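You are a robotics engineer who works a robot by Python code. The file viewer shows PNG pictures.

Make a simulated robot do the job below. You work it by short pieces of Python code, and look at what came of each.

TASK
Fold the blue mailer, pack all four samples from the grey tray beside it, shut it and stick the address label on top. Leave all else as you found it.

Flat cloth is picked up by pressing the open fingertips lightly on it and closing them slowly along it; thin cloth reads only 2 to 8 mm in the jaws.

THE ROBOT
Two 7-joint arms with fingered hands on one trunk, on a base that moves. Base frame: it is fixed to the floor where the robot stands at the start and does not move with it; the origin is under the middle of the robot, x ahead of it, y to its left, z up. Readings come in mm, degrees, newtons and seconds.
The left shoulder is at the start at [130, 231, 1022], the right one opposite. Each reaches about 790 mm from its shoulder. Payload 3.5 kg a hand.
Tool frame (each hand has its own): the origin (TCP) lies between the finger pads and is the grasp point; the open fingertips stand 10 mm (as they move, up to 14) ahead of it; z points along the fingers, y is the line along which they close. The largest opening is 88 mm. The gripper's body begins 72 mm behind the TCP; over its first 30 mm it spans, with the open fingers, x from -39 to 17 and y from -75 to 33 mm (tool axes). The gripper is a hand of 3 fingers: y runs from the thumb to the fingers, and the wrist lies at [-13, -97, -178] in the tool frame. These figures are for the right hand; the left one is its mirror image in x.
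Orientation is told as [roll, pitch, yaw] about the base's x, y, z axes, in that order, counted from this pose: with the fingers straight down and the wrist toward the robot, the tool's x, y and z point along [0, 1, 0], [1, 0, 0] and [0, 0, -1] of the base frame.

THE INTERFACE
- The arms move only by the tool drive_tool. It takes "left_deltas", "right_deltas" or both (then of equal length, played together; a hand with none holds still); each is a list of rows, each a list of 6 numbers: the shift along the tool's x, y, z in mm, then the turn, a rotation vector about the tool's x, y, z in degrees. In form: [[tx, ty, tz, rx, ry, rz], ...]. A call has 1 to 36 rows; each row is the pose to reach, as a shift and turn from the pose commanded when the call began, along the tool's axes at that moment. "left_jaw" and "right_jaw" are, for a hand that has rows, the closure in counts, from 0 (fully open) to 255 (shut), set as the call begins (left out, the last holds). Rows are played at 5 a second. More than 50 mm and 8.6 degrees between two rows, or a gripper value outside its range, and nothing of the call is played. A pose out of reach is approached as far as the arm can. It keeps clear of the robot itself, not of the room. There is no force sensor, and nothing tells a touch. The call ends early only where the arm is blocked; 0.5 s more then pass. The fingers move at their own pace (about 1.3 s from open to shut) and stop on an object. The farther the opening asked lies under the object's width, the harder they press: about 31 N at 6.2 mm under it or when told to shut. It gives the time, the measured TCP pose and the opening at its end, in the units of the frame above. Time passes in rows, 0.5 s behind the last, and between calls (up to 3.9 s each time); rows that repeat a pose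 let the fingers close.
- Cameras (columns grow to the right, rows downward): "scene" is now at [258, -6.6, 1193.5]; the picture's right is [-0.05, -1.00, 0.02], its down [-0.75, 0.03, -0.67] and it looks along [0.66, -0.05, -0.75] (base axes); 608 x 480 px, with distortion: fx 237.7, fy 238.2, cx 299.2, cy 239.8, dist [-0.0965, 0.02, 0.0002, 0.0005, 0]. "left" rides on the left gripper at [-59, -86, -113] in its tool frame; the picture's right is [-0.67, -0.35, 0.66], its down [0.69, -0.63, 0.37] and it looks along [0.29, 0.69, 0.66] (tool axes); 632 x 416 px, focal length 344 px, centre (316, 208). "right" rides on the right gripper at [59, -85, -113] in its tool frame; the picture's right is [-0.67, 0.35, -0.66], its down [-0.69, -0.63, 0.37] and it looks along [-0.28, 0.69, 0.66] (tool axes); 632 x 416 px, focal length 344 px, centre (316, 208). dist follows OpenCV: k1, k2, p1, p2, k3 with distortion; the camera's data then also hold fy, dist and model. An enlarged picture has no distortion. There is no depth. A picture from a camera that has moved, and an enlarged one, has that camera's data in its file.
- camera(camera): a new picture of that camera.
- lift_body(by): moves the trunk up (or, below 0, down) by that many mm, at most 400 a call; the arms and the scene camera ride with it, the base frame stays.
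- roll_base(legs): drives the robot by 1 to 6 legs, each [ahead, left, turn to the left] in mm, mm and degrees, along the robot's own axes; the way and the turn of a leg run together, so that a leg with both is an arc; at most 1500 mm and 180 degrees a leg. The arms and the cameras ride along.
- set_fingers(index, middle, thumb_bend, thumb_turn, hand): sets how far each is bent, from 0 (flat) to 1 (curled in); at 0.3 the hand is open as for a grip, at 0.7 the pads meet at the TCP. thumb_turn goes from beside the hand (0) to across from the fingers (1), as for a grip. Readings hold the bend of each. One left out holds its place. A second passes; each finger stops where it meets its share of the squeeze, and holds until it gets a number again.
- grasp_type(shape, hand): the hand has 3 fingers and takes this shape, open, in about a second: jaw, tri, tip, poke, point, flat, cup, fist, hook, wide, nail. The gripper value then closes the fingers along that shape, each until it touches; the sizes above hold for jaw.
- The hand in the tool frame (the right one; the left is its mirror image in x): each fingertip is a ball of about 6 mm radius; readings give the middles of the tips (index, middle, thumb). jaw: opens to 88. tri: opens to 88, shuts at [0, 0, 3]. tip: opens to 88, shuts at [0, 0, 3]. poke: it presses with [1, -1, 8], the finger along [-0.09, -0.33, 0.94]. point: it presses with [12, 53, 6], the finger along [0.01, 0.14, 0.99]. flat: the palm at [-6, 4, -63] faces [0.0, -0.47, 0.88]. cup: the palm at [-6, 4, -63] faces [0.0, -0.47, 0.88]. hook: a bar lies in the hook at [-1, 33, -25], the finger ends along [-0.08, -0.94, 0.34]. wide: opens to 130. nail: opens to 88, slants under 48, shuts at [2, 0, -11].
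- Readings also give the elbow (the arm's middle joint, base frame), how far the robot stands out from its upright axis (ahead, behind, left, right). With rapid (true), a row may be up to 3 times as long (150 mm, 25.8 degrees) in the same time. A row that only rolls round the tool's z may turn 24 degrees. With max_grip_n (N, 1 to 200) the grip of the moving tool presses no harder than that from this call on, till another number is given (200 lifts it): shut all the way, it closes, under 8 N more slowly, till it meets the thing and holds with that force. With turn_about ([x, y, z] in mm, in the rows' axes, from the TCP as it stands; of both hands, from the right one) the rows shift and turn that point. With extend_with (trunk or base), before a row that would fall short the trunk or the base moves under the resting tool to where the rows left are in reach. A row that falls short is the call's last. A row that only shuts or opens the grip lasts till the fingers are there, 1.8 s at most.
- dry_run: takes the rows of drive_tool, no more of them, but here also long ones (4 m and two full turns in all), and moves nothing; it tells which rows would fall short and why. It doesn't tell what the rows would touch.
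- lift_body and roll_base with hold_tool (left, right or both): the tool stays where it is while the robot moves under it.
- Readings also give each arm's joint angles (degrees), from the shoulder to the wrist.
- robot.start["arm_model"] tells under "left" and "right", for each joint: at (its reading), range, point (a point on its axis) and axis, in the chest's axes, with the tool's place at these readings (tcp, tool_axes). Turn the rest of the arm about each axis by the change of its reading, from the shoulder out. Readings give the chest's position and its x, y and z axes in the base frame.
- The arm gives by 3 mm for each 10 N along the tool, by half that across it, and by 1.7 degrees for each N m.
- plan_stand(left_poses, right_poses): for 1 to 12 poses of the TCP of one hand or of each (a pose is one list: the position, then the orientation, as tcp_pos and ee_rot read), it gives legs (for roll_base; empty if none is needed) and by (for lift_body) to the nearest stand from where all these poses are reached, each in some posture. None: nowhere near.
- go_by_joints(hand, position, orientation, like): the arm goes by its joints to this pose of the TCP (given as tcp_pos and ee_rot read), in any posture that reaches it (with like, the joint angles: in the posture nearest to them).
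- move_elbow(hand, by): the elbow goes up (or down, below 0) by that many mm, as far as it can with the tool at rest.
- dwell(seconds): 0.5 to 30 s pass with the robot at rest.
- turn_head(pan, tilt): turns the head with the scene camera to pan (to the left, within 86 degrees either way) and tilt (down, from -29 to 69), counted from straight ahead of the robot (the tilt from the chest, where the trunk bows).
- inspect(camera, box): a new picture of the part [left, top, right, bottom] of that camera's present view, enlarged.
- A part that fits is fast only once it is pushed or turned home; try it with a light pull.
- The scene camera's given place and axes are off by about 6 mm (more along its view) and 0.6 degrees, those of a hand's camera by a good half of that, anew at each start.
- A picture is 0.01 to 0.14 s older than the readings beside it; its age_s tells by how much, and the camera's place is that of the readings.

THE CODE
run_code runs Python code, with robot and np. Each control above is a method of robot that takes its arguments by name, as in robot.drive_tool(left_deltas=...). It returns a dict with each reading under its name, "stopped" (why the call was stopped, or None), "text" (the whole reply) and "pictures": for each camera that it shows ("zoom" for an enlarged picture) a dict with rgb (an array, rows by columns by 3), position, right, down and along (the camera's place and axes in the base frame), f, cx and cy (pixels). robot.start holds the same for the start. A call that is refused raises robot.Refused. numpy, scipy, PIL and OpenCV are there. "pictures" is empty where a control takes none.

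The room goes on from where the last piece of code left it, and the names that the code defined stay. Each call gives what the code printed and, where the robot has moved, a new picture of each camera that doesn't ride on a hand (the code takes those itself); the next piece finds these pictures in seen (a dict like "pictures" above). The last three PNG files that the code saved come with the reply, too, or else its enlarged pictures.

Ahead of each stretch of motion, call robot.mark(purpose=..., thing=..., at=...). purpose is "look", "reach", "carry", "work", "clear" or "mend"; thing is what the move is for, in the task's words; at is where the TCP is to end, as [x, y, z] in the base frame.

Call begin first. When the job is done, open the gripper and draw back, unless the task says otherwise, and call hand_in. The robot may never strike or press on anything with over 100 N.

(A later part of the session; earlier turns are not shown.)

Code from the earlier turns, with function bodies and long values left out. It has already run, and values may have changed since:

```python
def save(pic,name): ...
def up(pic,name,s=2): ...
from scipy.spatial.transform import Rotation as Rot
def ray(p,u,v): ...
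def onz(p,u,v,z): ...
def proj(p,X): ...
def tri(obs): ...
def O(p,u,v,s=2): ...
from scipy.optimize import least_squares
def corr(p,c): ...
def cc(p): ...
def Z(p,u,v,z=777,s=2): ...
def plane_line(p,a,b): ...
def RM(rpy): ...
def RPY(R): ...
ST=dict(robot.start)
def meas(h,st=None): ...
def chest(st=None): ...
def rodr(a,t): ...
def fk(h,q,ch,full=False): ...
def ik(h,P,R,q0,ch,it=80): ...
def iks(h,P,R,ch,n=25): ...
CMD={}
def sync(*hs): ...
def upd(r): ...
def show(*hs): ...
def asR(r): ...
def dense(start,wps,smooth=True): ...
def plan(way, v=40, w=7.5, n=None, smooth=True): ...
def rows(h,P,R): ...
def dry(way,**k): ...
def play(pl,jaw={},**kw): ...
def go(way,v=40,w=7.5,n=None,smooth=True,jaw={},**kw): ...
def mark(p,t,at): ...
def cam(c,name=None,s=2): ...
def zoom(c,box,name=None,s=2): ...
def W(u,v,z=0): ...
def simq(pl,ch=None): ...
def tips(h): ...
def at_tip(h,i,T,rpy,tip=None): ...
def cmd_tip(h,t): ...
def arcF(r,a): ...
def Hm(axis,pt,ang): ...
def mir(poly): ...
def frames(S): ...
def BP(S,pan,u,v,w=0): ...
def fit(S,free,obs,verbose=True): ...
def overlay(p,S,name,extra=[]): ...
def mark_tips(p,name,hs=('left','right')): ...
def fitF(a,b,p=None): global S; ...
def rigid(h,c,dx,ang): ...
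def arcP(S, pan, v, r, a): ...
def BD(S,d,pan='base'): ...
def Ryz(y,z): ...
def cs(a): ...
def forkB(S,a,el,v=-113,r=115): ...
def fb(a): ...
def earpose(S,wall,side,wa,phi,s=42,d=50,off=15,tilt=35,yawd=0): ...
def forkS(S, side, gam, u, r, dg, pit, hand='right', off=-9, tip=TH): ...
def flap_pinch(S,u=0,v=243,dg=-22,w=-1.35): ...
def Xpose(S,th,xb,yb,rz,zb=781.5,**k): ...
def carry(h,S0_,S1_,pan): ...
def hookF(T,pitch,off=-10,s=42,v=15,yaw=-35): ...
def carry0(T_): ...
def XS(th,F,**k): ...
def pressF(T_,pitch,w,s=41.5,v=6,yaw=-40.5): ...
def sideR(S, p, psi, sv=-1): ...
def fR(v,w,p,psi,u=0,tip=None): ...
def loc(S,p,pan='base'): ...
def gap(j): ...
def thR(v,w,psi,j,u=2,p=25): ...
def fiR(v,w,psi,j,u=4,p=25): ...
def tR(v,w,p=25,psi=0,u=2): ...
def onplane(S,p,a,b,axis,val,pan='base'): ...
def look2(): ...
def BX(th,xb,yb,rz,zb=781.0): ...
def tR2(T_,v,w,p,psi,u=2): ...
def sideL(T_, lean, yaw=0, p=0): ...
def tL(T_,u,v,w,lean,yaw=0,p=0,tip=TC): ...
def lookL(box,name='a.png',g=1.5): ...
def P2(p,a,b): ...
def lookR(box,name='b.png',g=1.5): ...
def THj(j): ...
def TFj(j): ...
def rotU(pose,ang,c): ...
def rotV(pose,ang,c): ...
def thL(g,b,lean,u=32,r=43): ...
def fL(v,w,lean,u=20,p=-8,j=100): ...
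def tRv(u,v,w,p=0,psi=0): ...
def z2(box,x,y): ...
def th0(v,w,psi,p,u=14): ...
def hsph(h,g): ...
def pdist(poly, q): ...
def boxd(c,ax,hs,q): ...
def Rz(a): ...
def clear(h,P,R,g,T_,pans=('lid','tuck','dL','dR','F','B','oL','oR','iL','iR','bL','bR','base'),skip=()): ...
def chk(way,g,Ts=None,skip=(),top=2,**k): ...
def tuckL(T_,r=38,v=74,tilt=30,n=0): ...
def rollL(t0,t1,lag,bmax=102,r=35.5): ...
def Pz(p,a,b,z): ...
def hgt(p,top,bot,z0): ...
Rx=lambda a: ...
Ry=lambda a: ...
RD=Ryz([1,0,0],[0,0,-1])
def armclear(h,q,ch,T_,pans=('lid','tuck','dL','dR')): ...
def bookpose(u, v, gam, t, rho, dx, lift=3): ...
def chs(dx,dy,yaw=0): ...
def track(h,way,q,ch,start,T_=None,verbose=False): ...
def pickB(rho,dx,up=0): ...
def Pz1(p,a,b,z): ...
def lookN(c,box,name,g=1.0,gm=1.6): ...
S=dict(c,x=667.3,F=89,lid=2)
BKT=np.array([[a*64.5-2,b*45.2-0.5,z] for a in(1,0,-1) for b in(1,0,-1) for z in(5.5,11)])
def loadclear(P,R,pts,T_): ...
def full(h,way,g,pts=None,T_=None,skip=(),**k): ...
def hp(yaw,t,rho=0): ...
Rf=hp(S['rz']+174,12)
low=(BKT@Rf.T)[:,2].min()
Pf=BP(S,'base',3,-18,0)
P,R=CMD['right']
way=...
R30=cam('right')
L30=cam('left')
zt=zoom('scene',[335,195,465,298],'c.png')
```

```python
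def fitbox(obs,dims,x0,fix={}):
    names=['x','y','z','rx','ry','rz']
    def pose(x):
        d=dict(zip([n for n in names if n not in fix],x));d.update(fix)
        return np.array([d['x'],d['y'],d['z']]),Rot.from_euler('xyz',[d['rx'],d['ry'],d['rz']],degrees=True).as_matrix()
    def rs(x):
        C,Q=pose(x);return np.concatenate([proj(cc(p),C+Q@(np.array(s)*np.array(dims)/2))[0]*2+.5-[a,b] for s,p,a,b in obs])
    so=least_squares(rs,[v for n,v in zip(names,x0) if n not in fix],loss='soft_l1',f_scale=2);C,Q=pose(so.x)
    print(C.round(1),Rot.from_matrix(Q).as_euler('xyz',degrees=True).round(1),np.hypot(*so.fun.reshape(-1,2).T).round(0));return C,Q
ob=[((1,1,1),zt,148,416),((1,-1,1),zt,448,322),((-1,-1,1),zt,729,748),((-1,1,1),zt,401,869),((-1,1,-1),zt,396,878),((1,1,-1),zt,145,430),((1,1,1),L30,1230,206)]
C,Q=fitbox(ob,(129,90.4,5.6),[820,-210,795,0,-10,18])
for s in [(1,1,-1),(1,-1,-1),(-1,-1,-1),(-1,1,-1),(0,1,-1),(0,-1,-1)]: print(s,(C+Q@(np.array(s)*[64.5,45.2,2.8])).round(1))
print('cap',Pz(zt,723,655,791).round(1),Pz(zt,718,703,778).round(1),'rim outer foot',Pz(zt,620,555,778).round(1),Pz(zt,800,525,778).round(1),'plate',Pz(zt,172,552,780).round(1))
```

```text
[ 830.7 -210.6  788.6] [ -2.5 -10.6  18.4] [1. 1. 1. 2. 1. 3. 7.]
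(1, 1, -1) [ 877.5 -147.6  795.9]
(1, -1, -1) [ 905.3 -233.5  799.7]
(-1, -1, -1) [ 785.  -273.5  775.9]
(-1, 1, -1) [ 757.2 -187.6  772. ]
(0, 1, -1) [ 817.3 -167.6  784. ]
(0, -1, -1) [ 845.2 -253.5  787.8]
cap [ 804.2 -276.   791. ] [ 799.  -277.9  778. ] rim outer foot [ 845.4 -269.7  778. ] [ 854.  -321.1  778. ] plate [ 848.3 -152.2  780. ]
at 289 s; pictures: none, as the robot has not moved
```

```python
C=C+[-4.3,2.4,5];Qb=Rot.from_euler('xyz',[-1,-10.6,18.4],degrees=True).as_matrix()
Rg=Qb@Rz(90)@RD;Gp=C+Qb@[-13,0,0]
pre=(Gp+Qb@[0,0,52],Rg)
way=[(CMD['right'][0]+[15,-35,20],hp(168,10)),(np.array([762,-150,895.]),hp(135,4,2)),pre]
full('right',way,116,v=[22,32,25],w=8)
mark('mend','price list',Gp)
go({'right':way},v=[22,32,25],w=8,jaw={'right':40},max_grip_n=200)
show('right')
R31=cam('right','b.png');zt=zoom('scene',[335,195,465,298],'c.png')
```

```text
0 [684. -14. 894.] [(20, 'lid', 'dipI'), (28, 'tuck', 'b1')]  (72, 'tuck', 5) 0.0 [ 138.   42. -105.  100.  -58.   87.   48.]
1 [693. -33. 900.] [(29, 'lid', 'dipI'), (30, 'tuck', 'b1')]  (75, 'stand', 6) 0.0 
2 [706. -58. 900.] [(41, 'tuck', 'b1'), (42, 'lid', 'dipI')]  (61, 'stand', 6) 0.0 
3 [724. -88. 899.] [(38, 'bR', 'tipI'), (39, 'iR', 'tipI')]  (46, 'stand', 6) 0.0 
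4 [ 742. -118.  897.] [(31, 'stand', 'wr'), (33, 'bR', 'tipI')]  (31, 'stand', 6) 0.0 [ 134.   59. -112.   97.  -55.   89.   53.]
5 [ 759. -145.  896.] [(28, 'stand', 'wr'), (32, 'bR', 'tipM')]  (28, 'stand', 6) 0.0 
6 [ 772. -165.  891.] [(36, 'bR', 'tipM'), (37, 'oR', 'tipM')]  (49, 'stand', 6) 0.0 
7 [ 784. -184.  879.] [(44, 'oR', 'tipM'), (46, 'bR', 'tipM')]  (77, 'stand', 6) 0.0 
8 [ 795. -201.  862.] [(57, 'oR', 'dipI'), (59, 'bR', 'dipI')]  (104, 'stand', 6) 0.0 [ 127.   75. -115.   97.  -50.   71.   64.]
9 [ 805. -214.  842.] [(67, 'disp', 'th3'), (70, 'oR', 'dipI')]  (130, 'stand', 6) 0.0 [ 124.   79. -115.   99.  -47.   62.   68.]
right [ 804.3 -212.8  841.4] [-10.7   1.  108.3] err [-0.6  1.6 -0.9] [ 0.  -0.1  0.1] w 109.5 tips [[4.9, 59.7, -4.1], [-9.5, 60.6, -2.7], [0.1, -61.3, -4.8]] q [125.4, 79.2, -116.4, 100.6, -47.2, 60.5, 68.6]
at 293 s; pictures: scene, b.png, c.png
```

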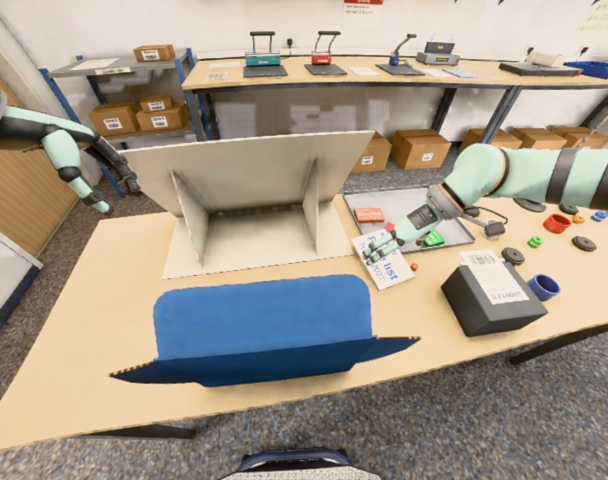

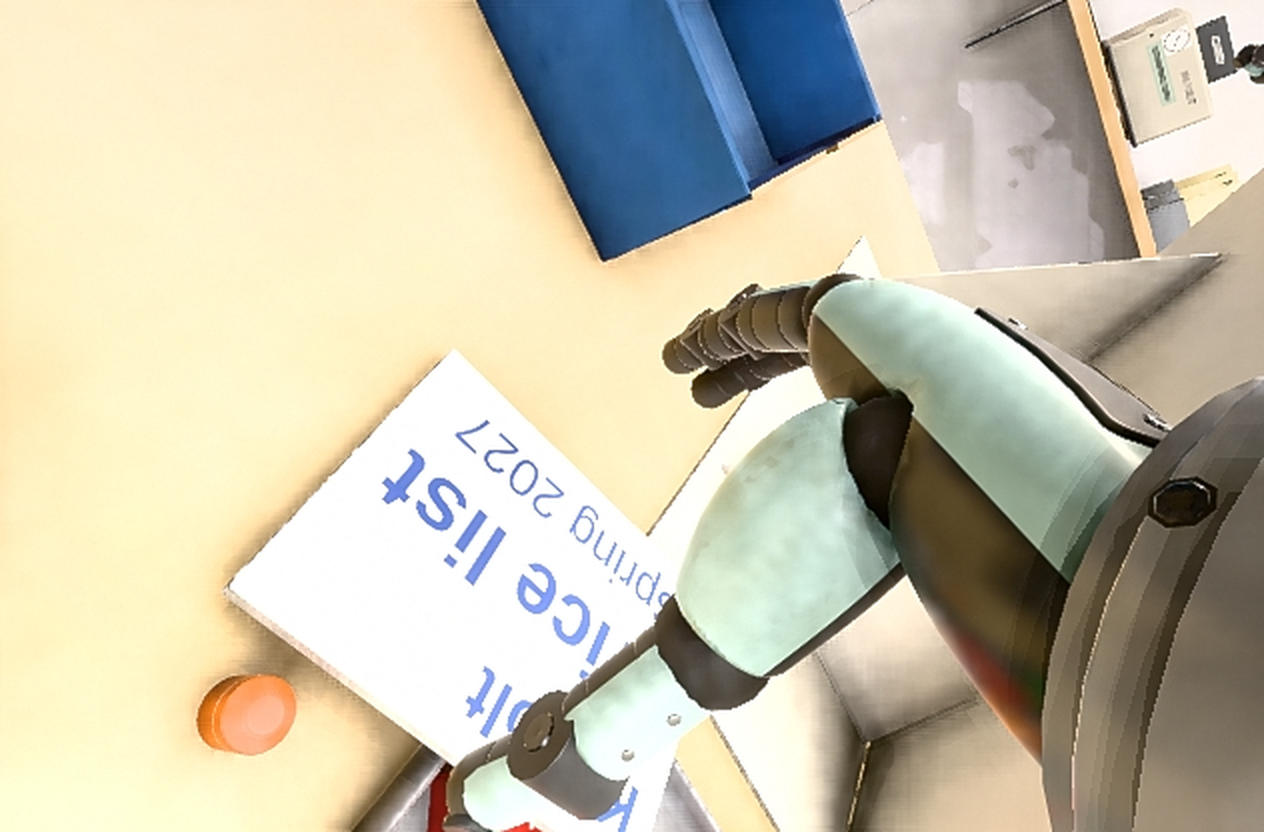

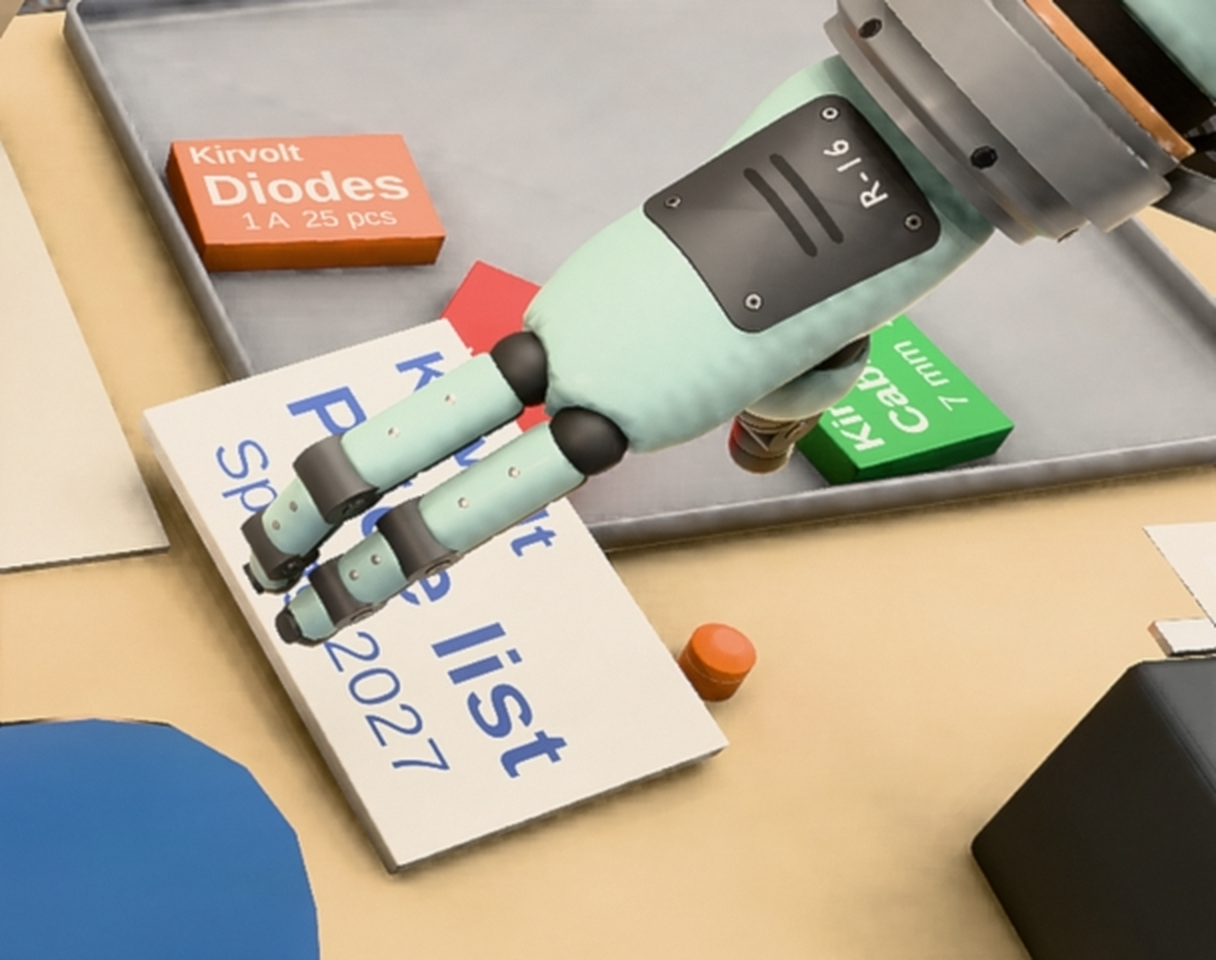

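```python
ob=[((1,1,1),zt,144,412),((1,-1,1),zt,445,318),((-1,-1,1),zt,728,744),((-1,1,1),zt,398,865),((-1,1,1),R31,454,349),((-1,-1,1),R31,228,585),((1,1,1),L30,1230,206)]
C,Qb=fitbox(ob,(129,90.4,5.6),[820,-210,795,0,-10,18])
for s in [(1,1,-1),(1,-1,-1),(-1,-1,-1),(-1,1,-1),(0,1,-1),(0,-1,-1)]: print(s,(C+Qb@(np.array(s)*[64.5,45.2,2.8])).round(1))
cap=tri([P2(zt,722,651),P2(R31,262,710)]);print('cap',cap,((cap[0]-C)@Qb).round(1))
for px in [(420,748),(355,828)]: X=Pz(R31,*px,779);print('rim foot',X.round(1),((X-C)@Qb).round(1))
for px in [(432,762),(375,830)]: X=Pz(R31,*px,789);print('rim top',X.round(1),((X-C)@Qb).round(1))
X=Pz(R31,648,535,780);print('plate',X.round(1),((X-C)@Qb).round(1))
```

```text
[ 825.  -206.8  794.8] [ -1.5 -10.7  18.2] [ 3.  2. 10. 10.  5.  9.  2.]
(1, 1, -1) [ 871.8 -143.9  802.9]
(1, -1, -1) [ 899.6 -229.9  805.2]
(-1, -1, -1) [ 779.2 -269.4  781.2]
(-1, 1, -1) [ 751.4 -183.5  779. ]
(0, 1, -1) [ 811.6 -163.7  790.9]
(0, -1, -1) [ 839.4 -249.7  793.2]
cap (array([ 803.5, -277. ,  789.6]), [1.5, 1.5]) [-42.5 -60.1   1.2]
rim foot [ 839.3 -248.4  779. ] [ -2.4 -43.6 -16.8]
rim foot [ 842.1 -270.4  779. ] [ -6.4 -65.4 -16.5]
rim top [ 839.2 -252.1  789. ] [ -1.7 -47.3  -6.8]
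rim top [ 840.8 -270.4  789. ] [ -5.8 -65.3  -6.5]
plate [ 842.9 -133.6  780. ] [ 36.5  64.4 -20.3]
at 293 s; pictures: none, as the robot has not moved
```

```python
Rg=Qb@Rz(90)@RD;Gp=C+Qb@[-18,0,0];n_=Qb[:,2];Gp=Gp+n_*(791.8-Gp[2])/n_[2]
errR=np.array([-0.4,0.8,-0.6])
mark('reach','price list',Gp)
go({'right':[(Gp+n_*22-errR,Rg),(Gp-errR,Rg)]},v=[14,8])
show('right');print([t.round(1) for t in tips('right')])
go({'right':[(Gp-errR,Rg)]},n=6,jaw={'right':255},max_grip_n=8)
show('right');print([t.round(1) for t in tips('right')],ST['right_bend'])
zr2=lookN('right',[200,130,400,416],'a.png',gm=1.3);zt2=zoom('scene',[345,220,425,283],'c.png')
```

```text
right [ 807.3 -212.6  795.1] [-10.4   1.4 107.9] err [-1.2  0.5  2.7] [-0.1  0.3 -0. ] w 109.5 tips [[4.9, 59.7, -4.1], [-9.5, 60.6, -2.7], [0.1, -61.3, -4.8]] q [118.9, 76.4, -116.2, 99.5, -46.2, 54.5, 67.5]
[array([ 783.6, -157.4,  796.8]), array([ 797.1, -152.1,  798. ]), array([ 825.2, -271.1,  801.3])]
right [ 806.7 -213.4  793.8] [-10.5   1.5 107.7] err [-1.8 -0.3  1.4] [-0.1  0.2 -0.2] w 80.1 tips [[5.8, 47.5, 2.7], [-8.7, 47.1, 3.5], [0.0, -51.6, 0.4]] q [119.0, 76.5, -116.2, 99.6, -46.3, 54.5, 67.7]
[array([ 787.3, -169.8,  788.8]), array([ 801.2, -165.8,  790.7]), array([ 822.5, -262.5,  794.8])] [0.32, 0.32, 0.35, 0.97]
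at 296 s; pictures: scene, a.png, c.png
```

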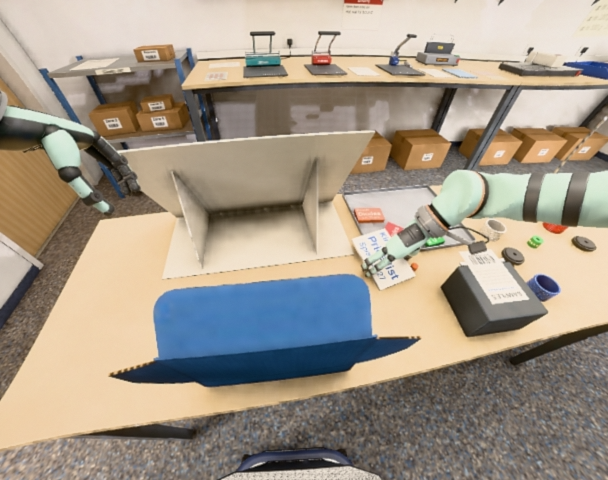

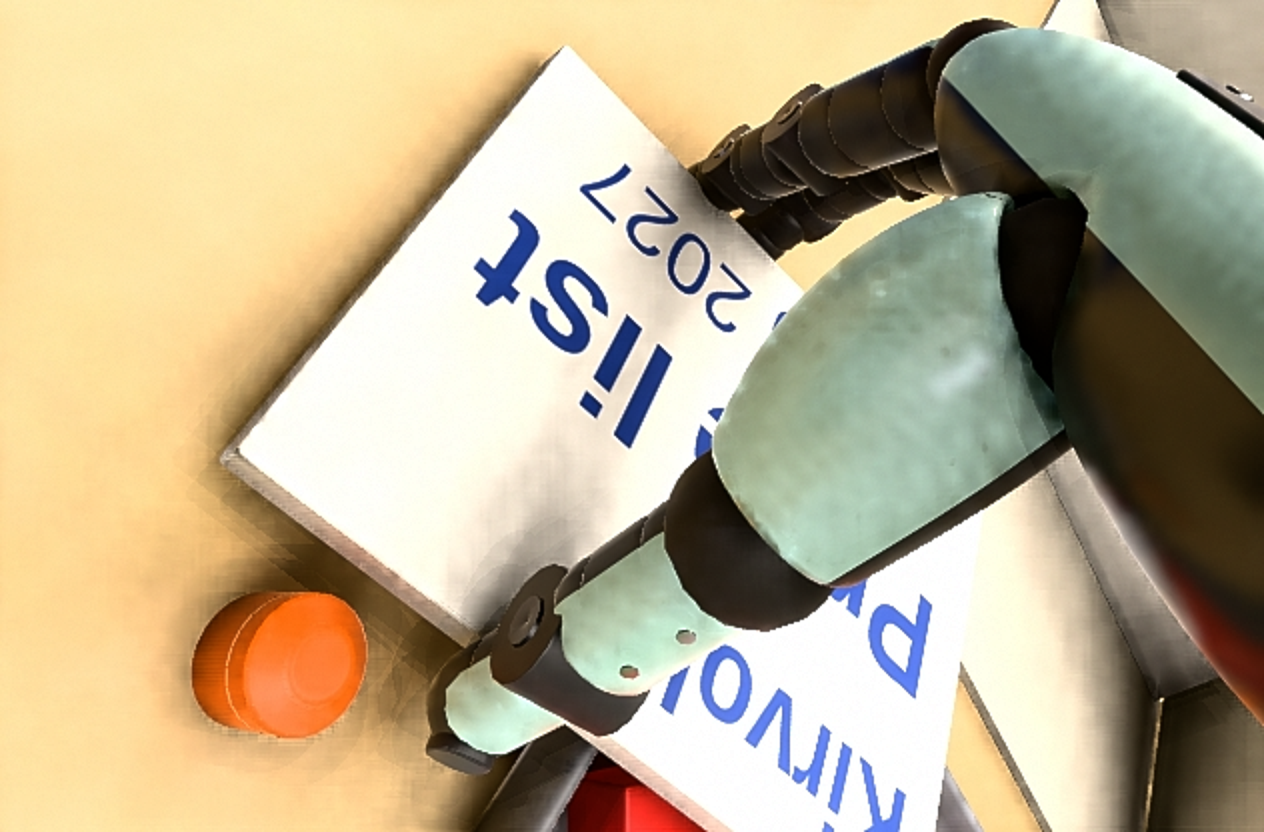

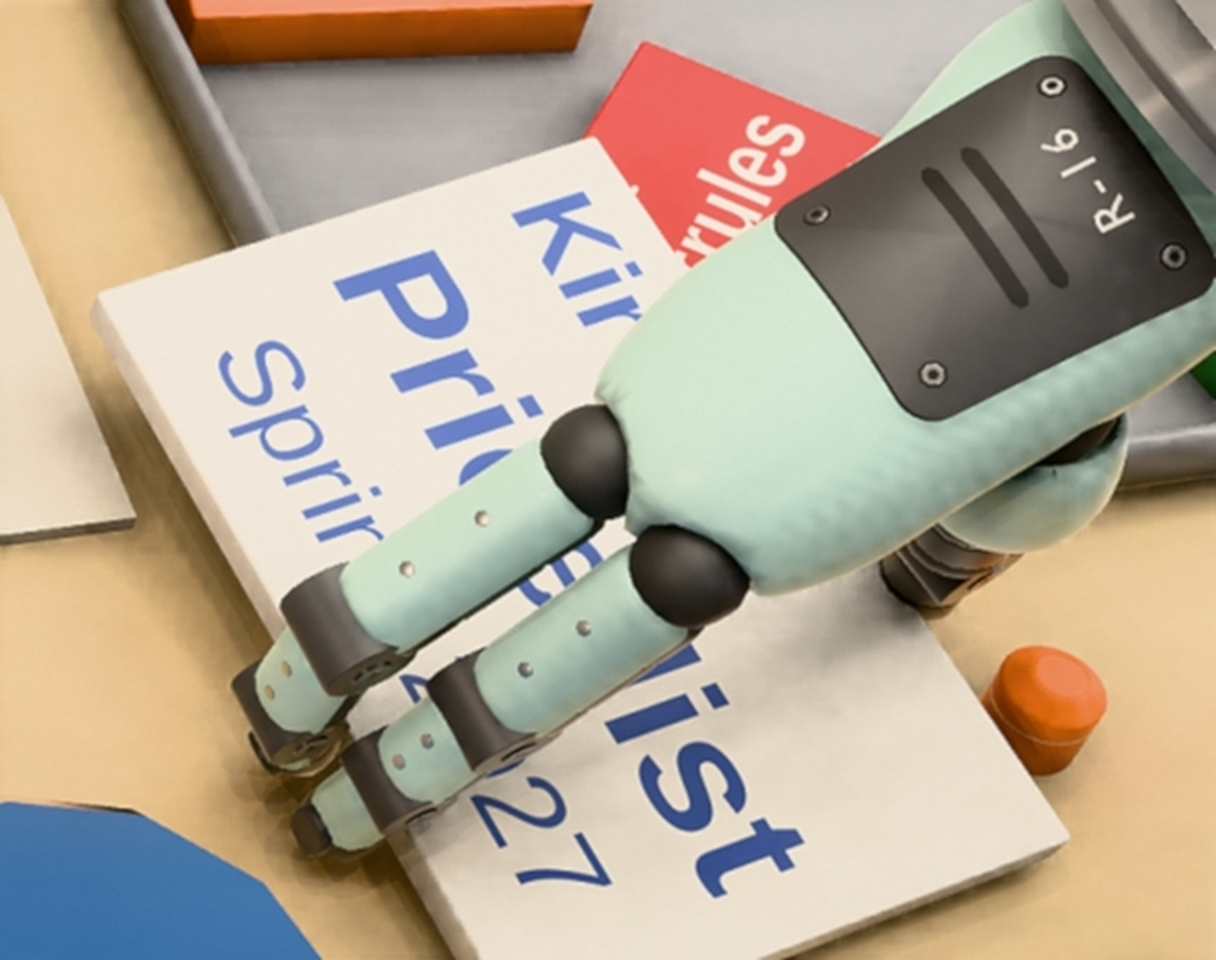

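```python
P,R=CMD['right'];piv=P+R@[-2,47,3];Qt=Rot.from_rotvec(R[:,0]*np.radians(-3.4)).as_matrix()
P2_,R2_=piv+Qt@(P-piv),Qt@R
print('thumb dz',((P2_+R2_@[0,-51,0])-(P+R@[0,-51,0])).round(1))
if ((P2_+R2_@[0,-51,0])-(P+R@[0,-51,0]))[2]>0: Qt=Qt.T;P2_,R2_=piv+Qt@(P-piv),Qt@R
go({'right':[(P2_,R2_)]},n=3,jaw={'right':50})
go({'right':[(P2_,R2_)]},n=6,jaw={'right':255},max_grip_n=8)
show('right');print([t.round(1) for t in tips('right')],ST['right_bend'])
zr2=lookN('right',[200,130,400,416],'a.png',gm=1.3);zt2=zoom('scene',[345,220,425,283],'c.png')
```

```text
thumb dz [ 1.1  0.2 -5.7]
right [ 808.1 -212.6  790.8] [-10.8  -1.7 108.8] err [-0.9  0.5  1.1] [-0.2 -0.2  0.3] w 89.4 tips [[5.3, 49.3, 1.7], [-9.3, 47.2, 2.9], [-0.6, -52.5, -0.3]] q [115.7, 76.5, -113.8, 97.3, -43.2, 56.7, 62.3]
[array([ 787.6, -167.5,  789.6]), array([ 802. , -164.8,  791.1]), array([ 825.5, -262.1,  789.6])] [0.32, 0.33, 0.36, 0.97]
at 299 s; pictures: scene, a.png, c.png
```

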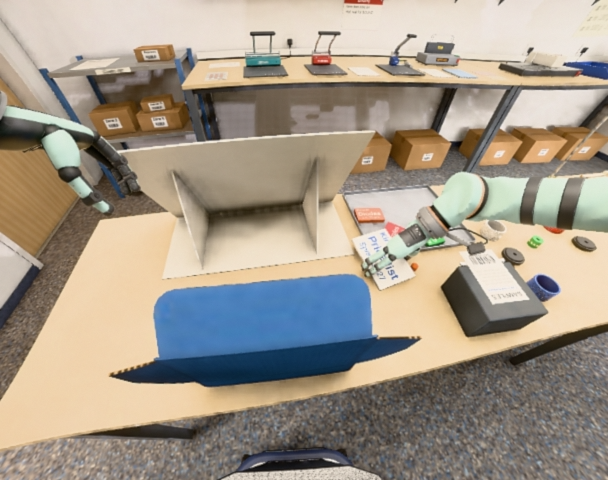

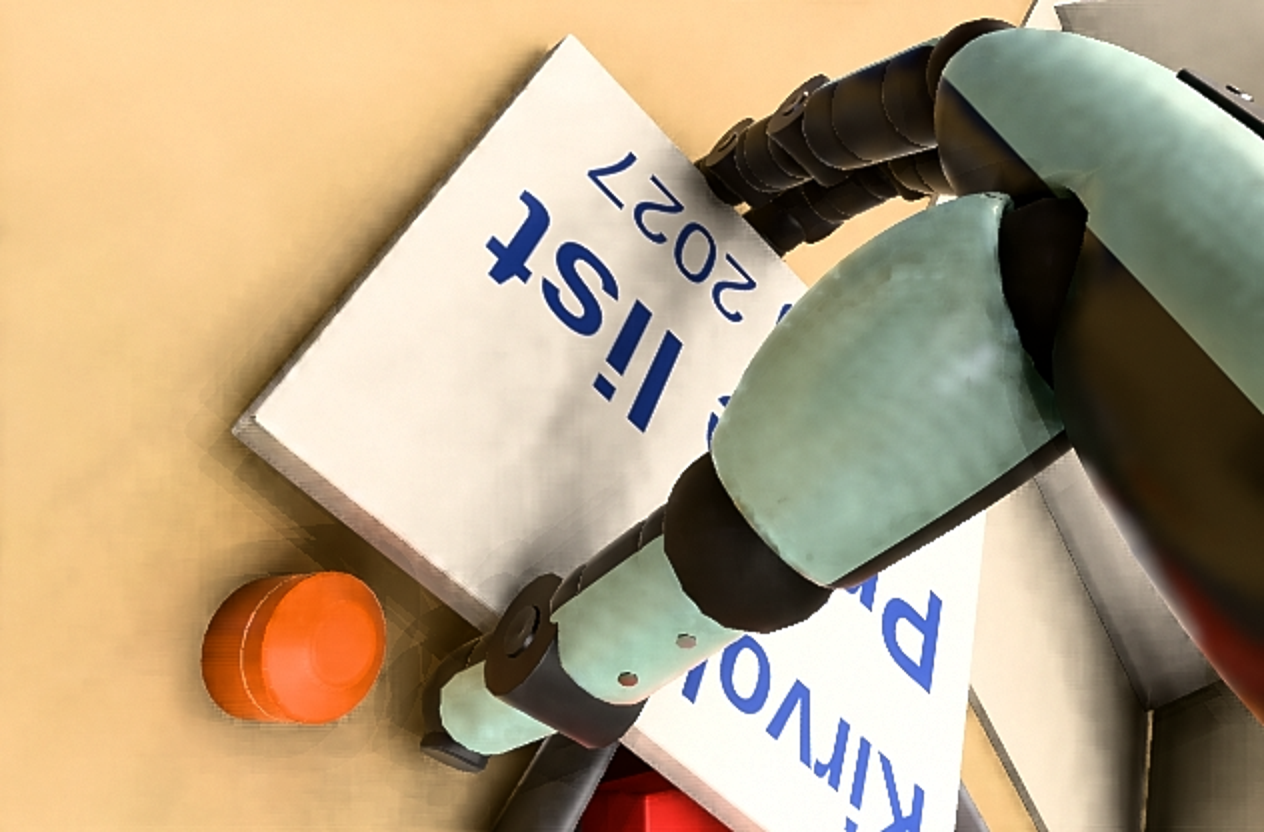

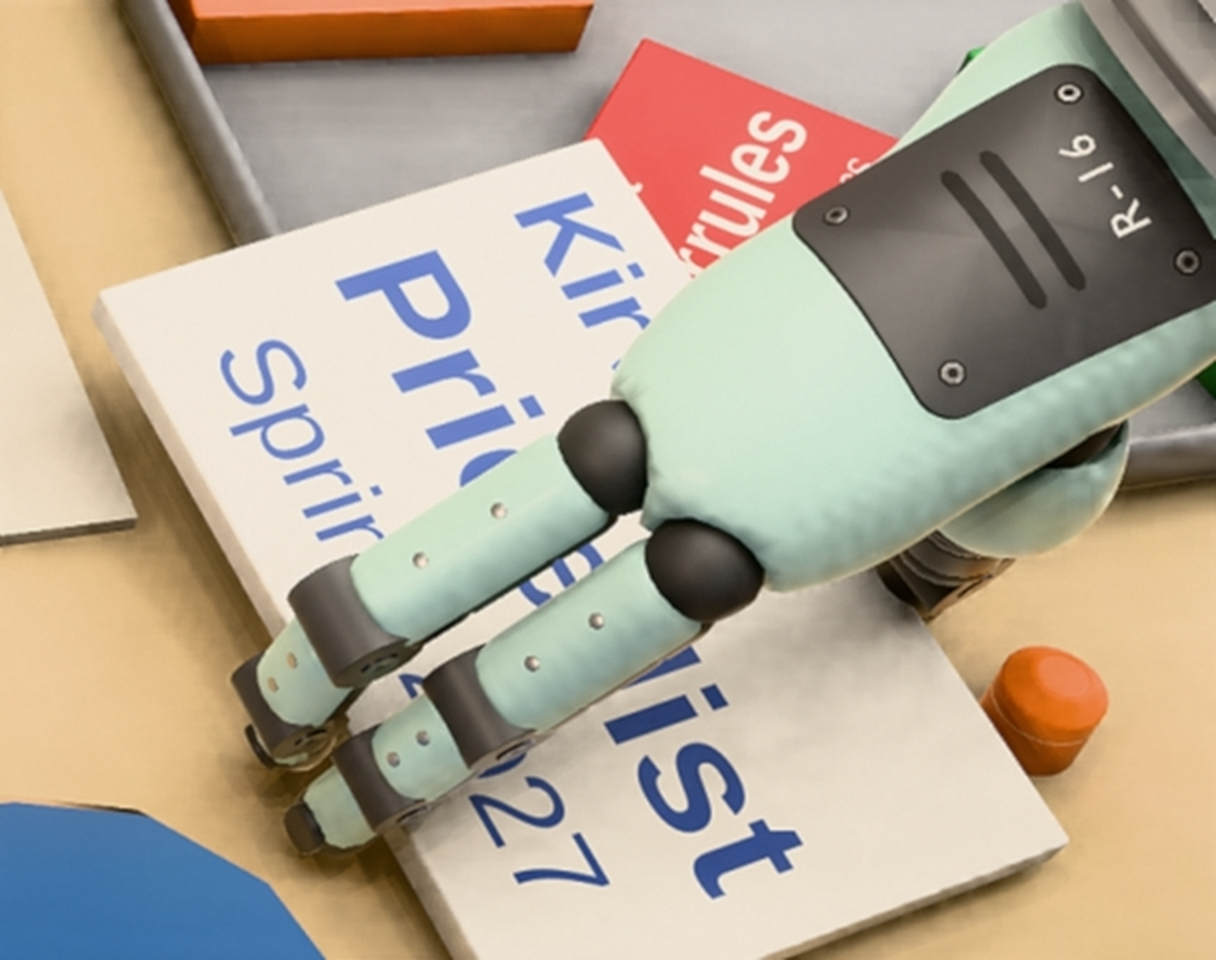

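```python
show()
ps=cam('scene','a.png')
z=zoom('scene',[300,170,480,310],'c.png')
pr=cam('right','b.png')
```

```text
left [ 750.2  197.6 1032.3] [-21.8  13.3   5.1] err [-0.9 -1.3 -0.6] [ 0.2  0.1 -0. ] w 46.1 tips [[-5.2, 28.7, 4.3], [10.1, 28.7, 3.1], [0.3, -29.9, 2.4]] q [92.0, 84.6, -31.3, 117.7, 135.8, -110.1, 110.3]
right [ 808.1 -212.6  790.8] [-10.8  -1.7 108.8] err [-0.9  0.5  1.1] [-0.2 -0.2  0.3] w 89.4 tips [[5.3, 49.3, 1.7], [-9.3, 47.2, 2.9], [-0.6, -52.5, -0.3]] q [115.7, 76.5, -113.8, 97.3, -43.2, 56.7, 62.3]
at 299 s; pictures: a.png, c.png, b.png
```

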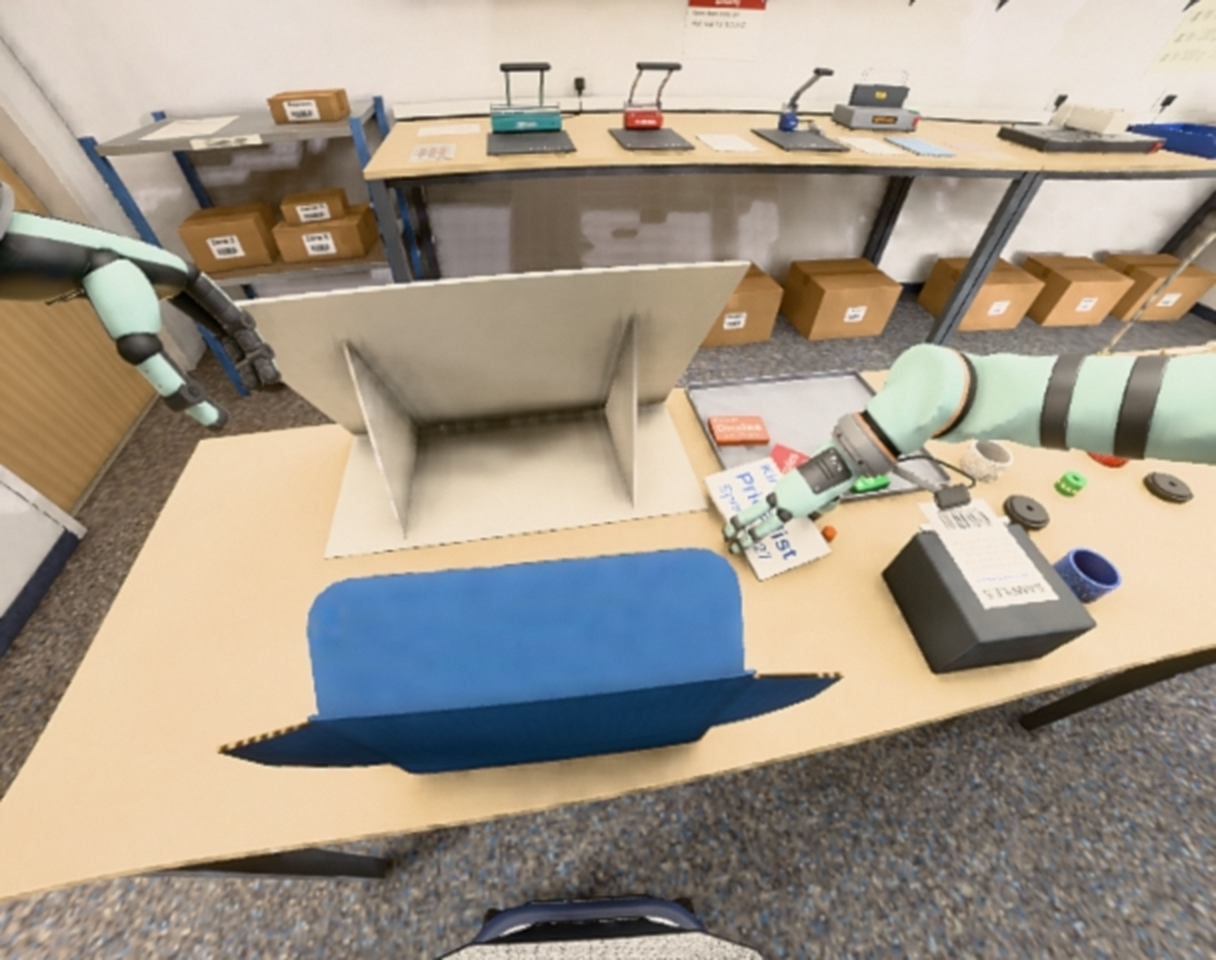

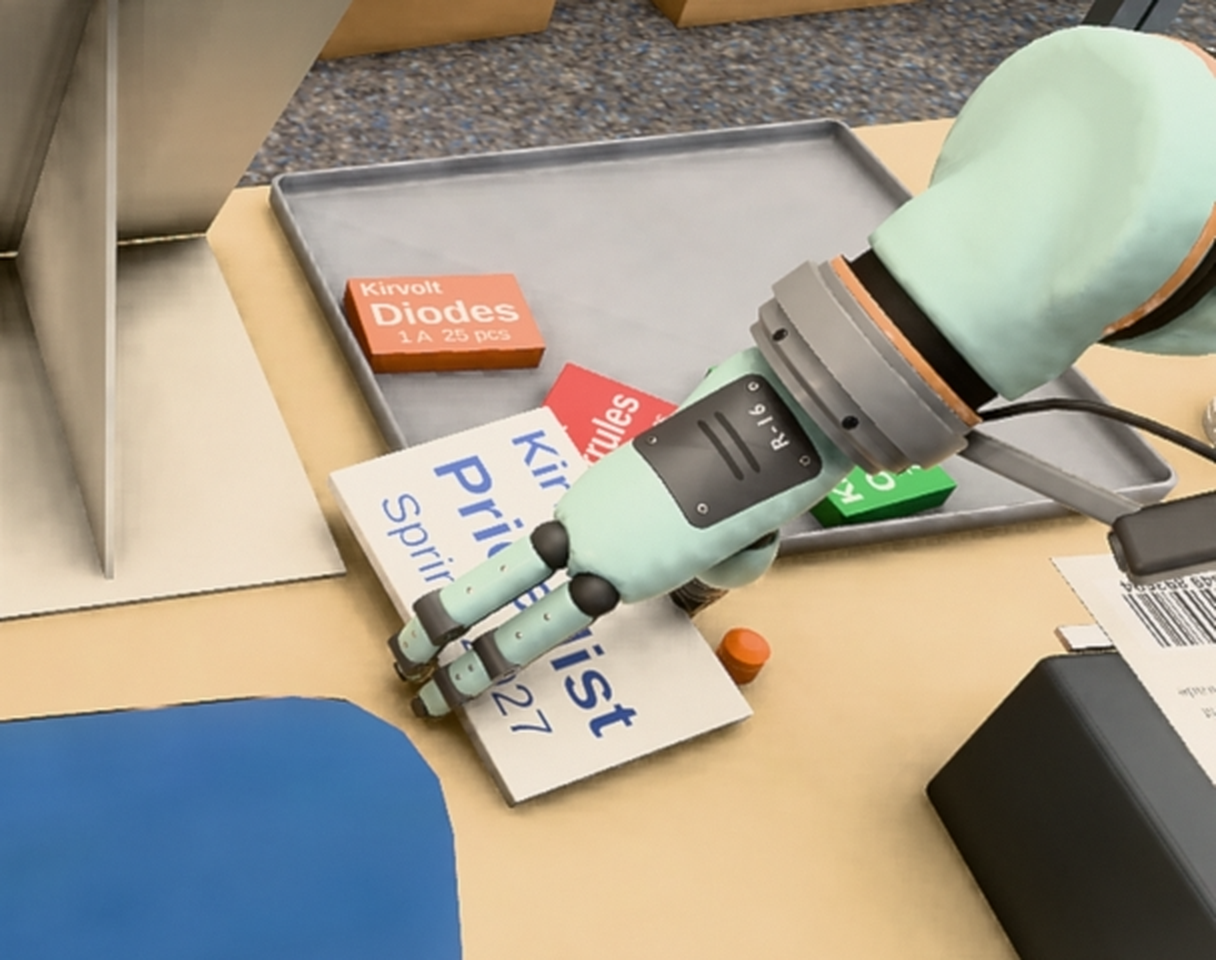

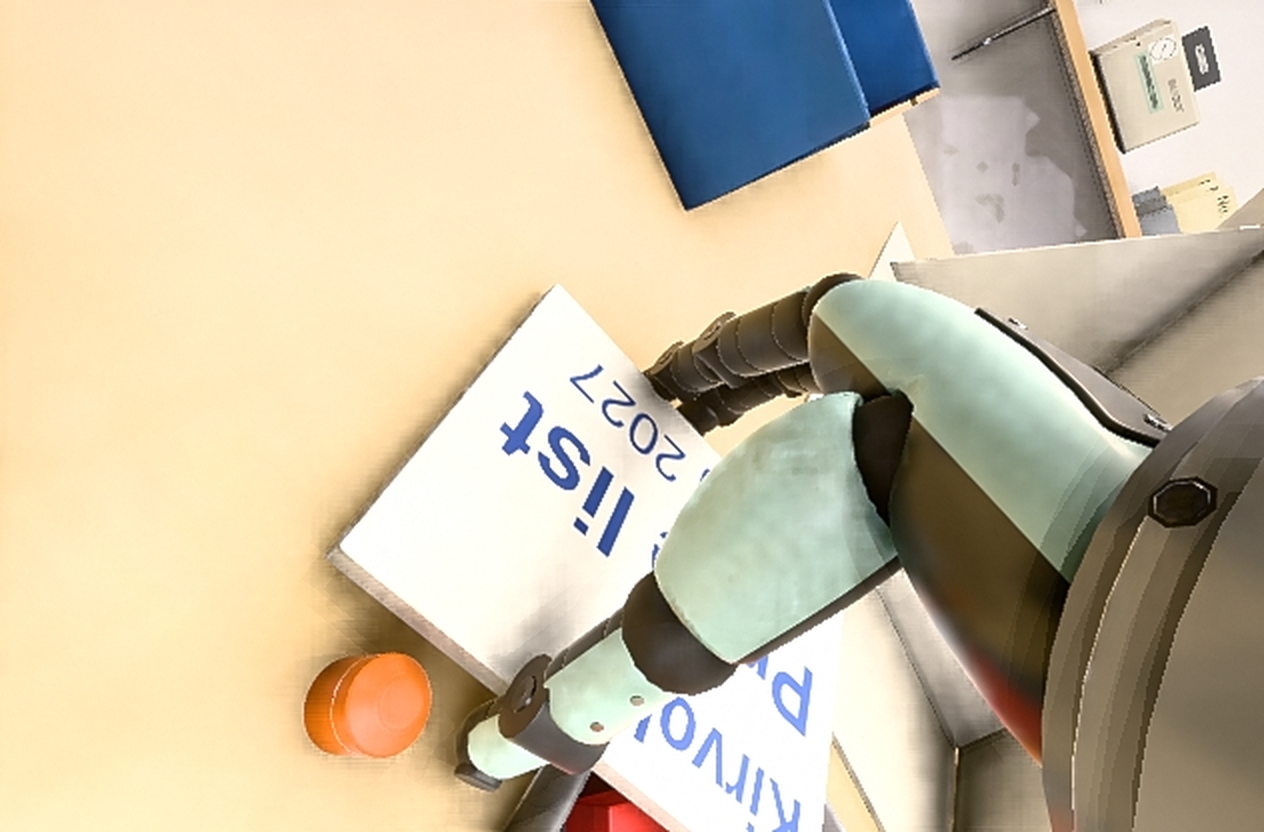

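```python
P0,R0=CMD['right']
z0=lookR([100,100,480,350],'a.png',g=0.9)
mark('carry','price list sample',P0+[-4,2,32])
r=go({'right':[(P0+[-1,0,8],R0),(P0+[-4,2,32],R0)]},v=[5,9])
show('right')
z1=lookR([100,100,480,350],'b.png',g=0.9)
z=zoom('scene',[300,170,480,310],'c.png')
```

```text
right [ 804.2 -211.7  822.6] [-10.8  -1.6 108.7] err [-0.8 -0.6  0.9] [-0.3 -0.2  0.2] w 82.1 tips [[5.3, 49.3, 1.7], [-9.3, 47.2, 2.9], [-0.6, -52.5, -0.3]] q [120.0, 78.9, -113.6, 99.4, -45.0, 59.7, 65.1]
at 300 s; pictures: scene, a.png, b.png, c.png
```

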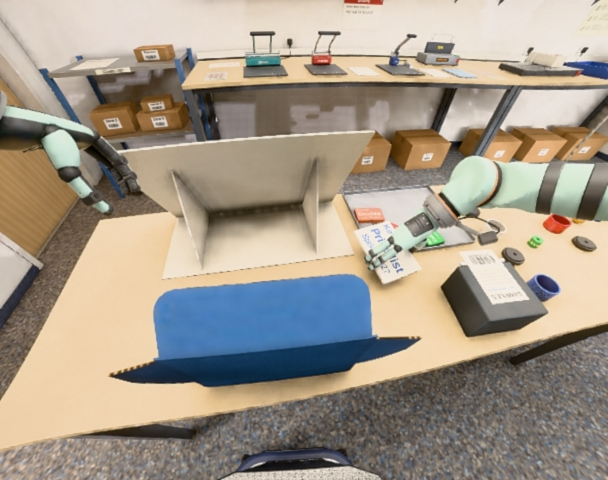

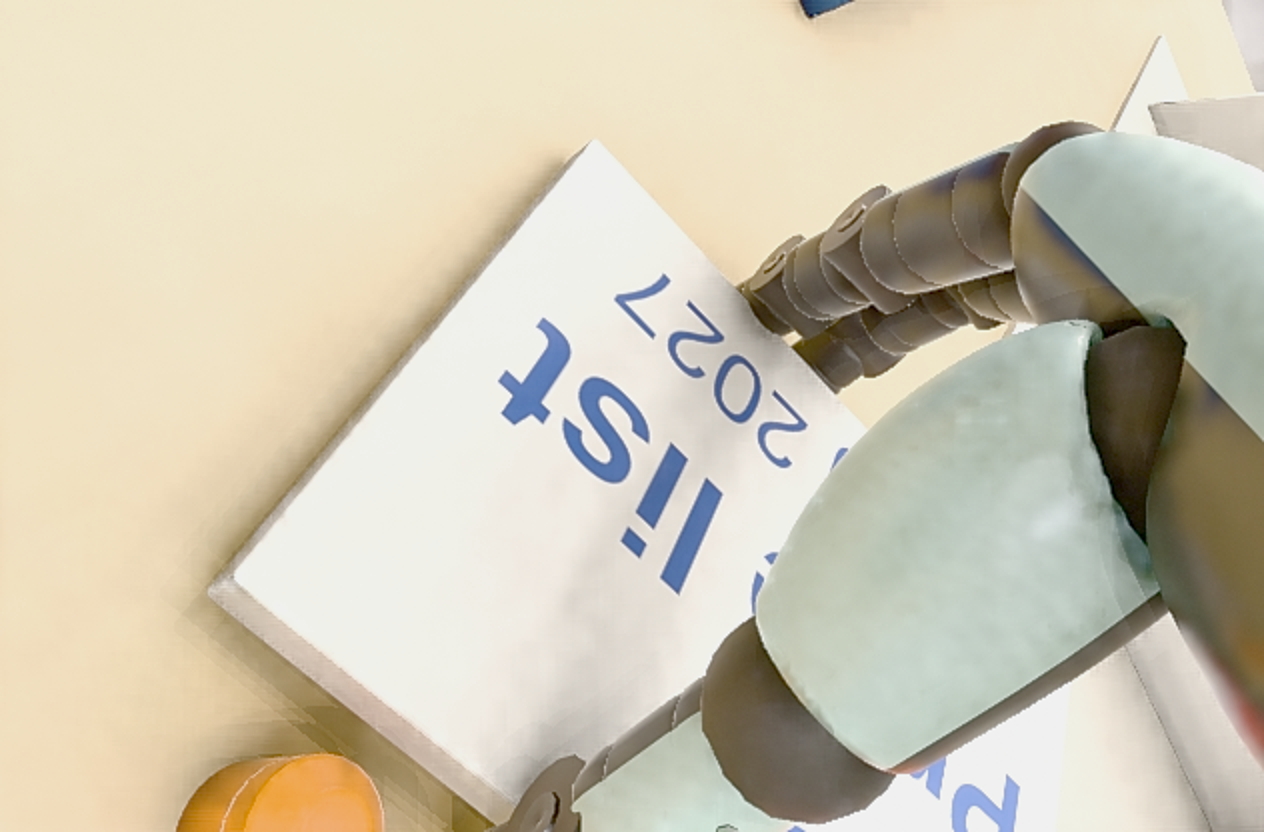

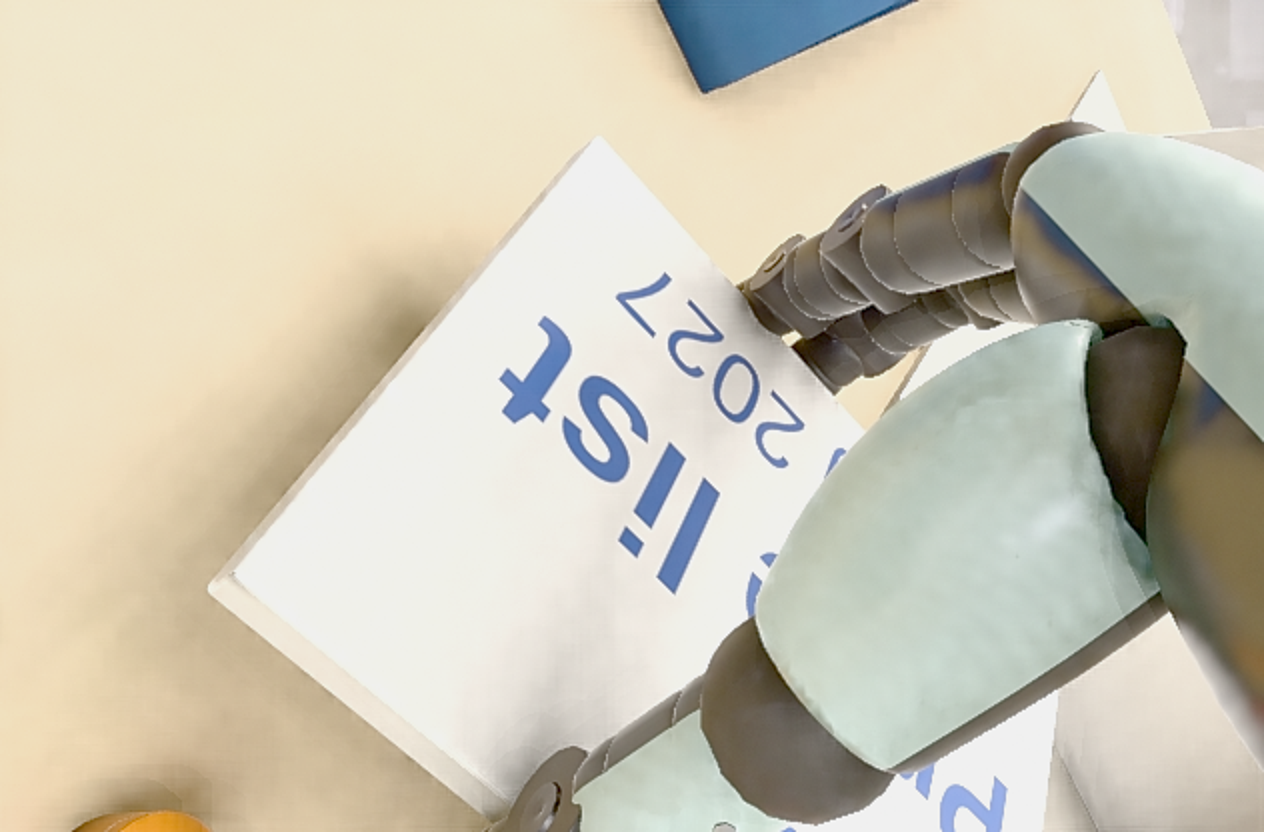

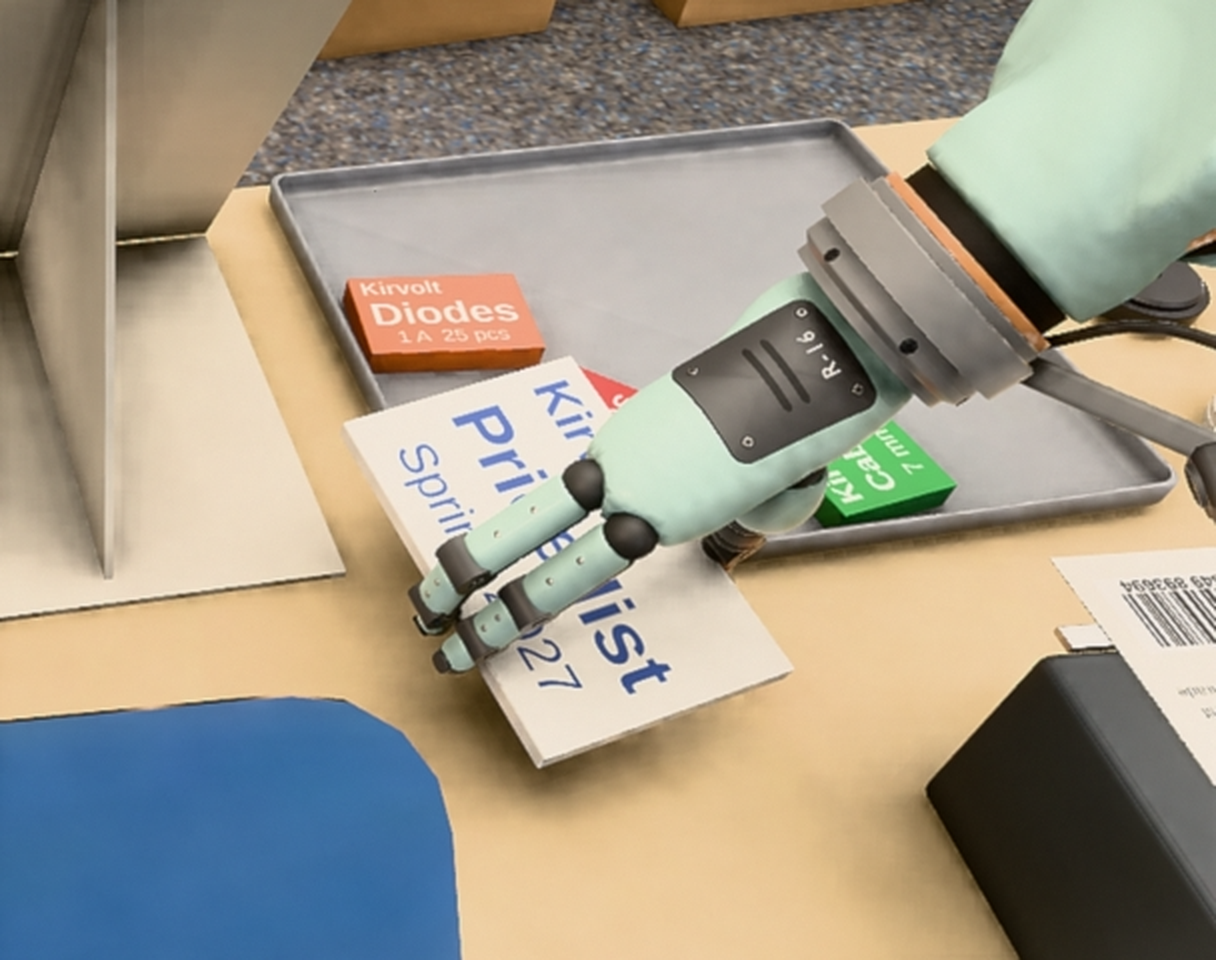

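```python
P,R=meas('right')
from scipy.optimize import least_squares
def resid(x):
    C=x[:3];Q=Rot.from_rotvec(x[3:6]).as_matrix();L,W=129,90.4
    cs_={'fl':[L/2,W/2,2.8],'fr':[L/2,-W/2,2.8],'nr':[-L/2,-W/2,2.8],'nl':[-L/2,W/2,2.8]}
    out=[]
    for p,k,px,w in [(z,'fl',(345,424),1),(z,'fr',(570,356),1),(z,'nr',(793,669),1),(z,'nl',(541,763),1),(z1,'nl',(598,137),.5),(z1,'nr',(230,574),.5)]:
        out+=list(w*(np.array(P2(p,C+Q@cs_[k]))-px))
    return out
try:
    s=least_squares(resid,[820,-205,828,0,-0.18,0.32]);print(s.x,np.round(s.fun,1))
    C=s.x[:3];Q=Rot.from_rotvec(s.x[3:6]).as_matrix()
    print('tool',R.T@(C-P),(R.T@Q).round(3))
except Exception as e: print(e)
```

```text
P2() missing 1 required positional argument: 'b'
at 300 s; pictures: none, as the robot has not moved
```

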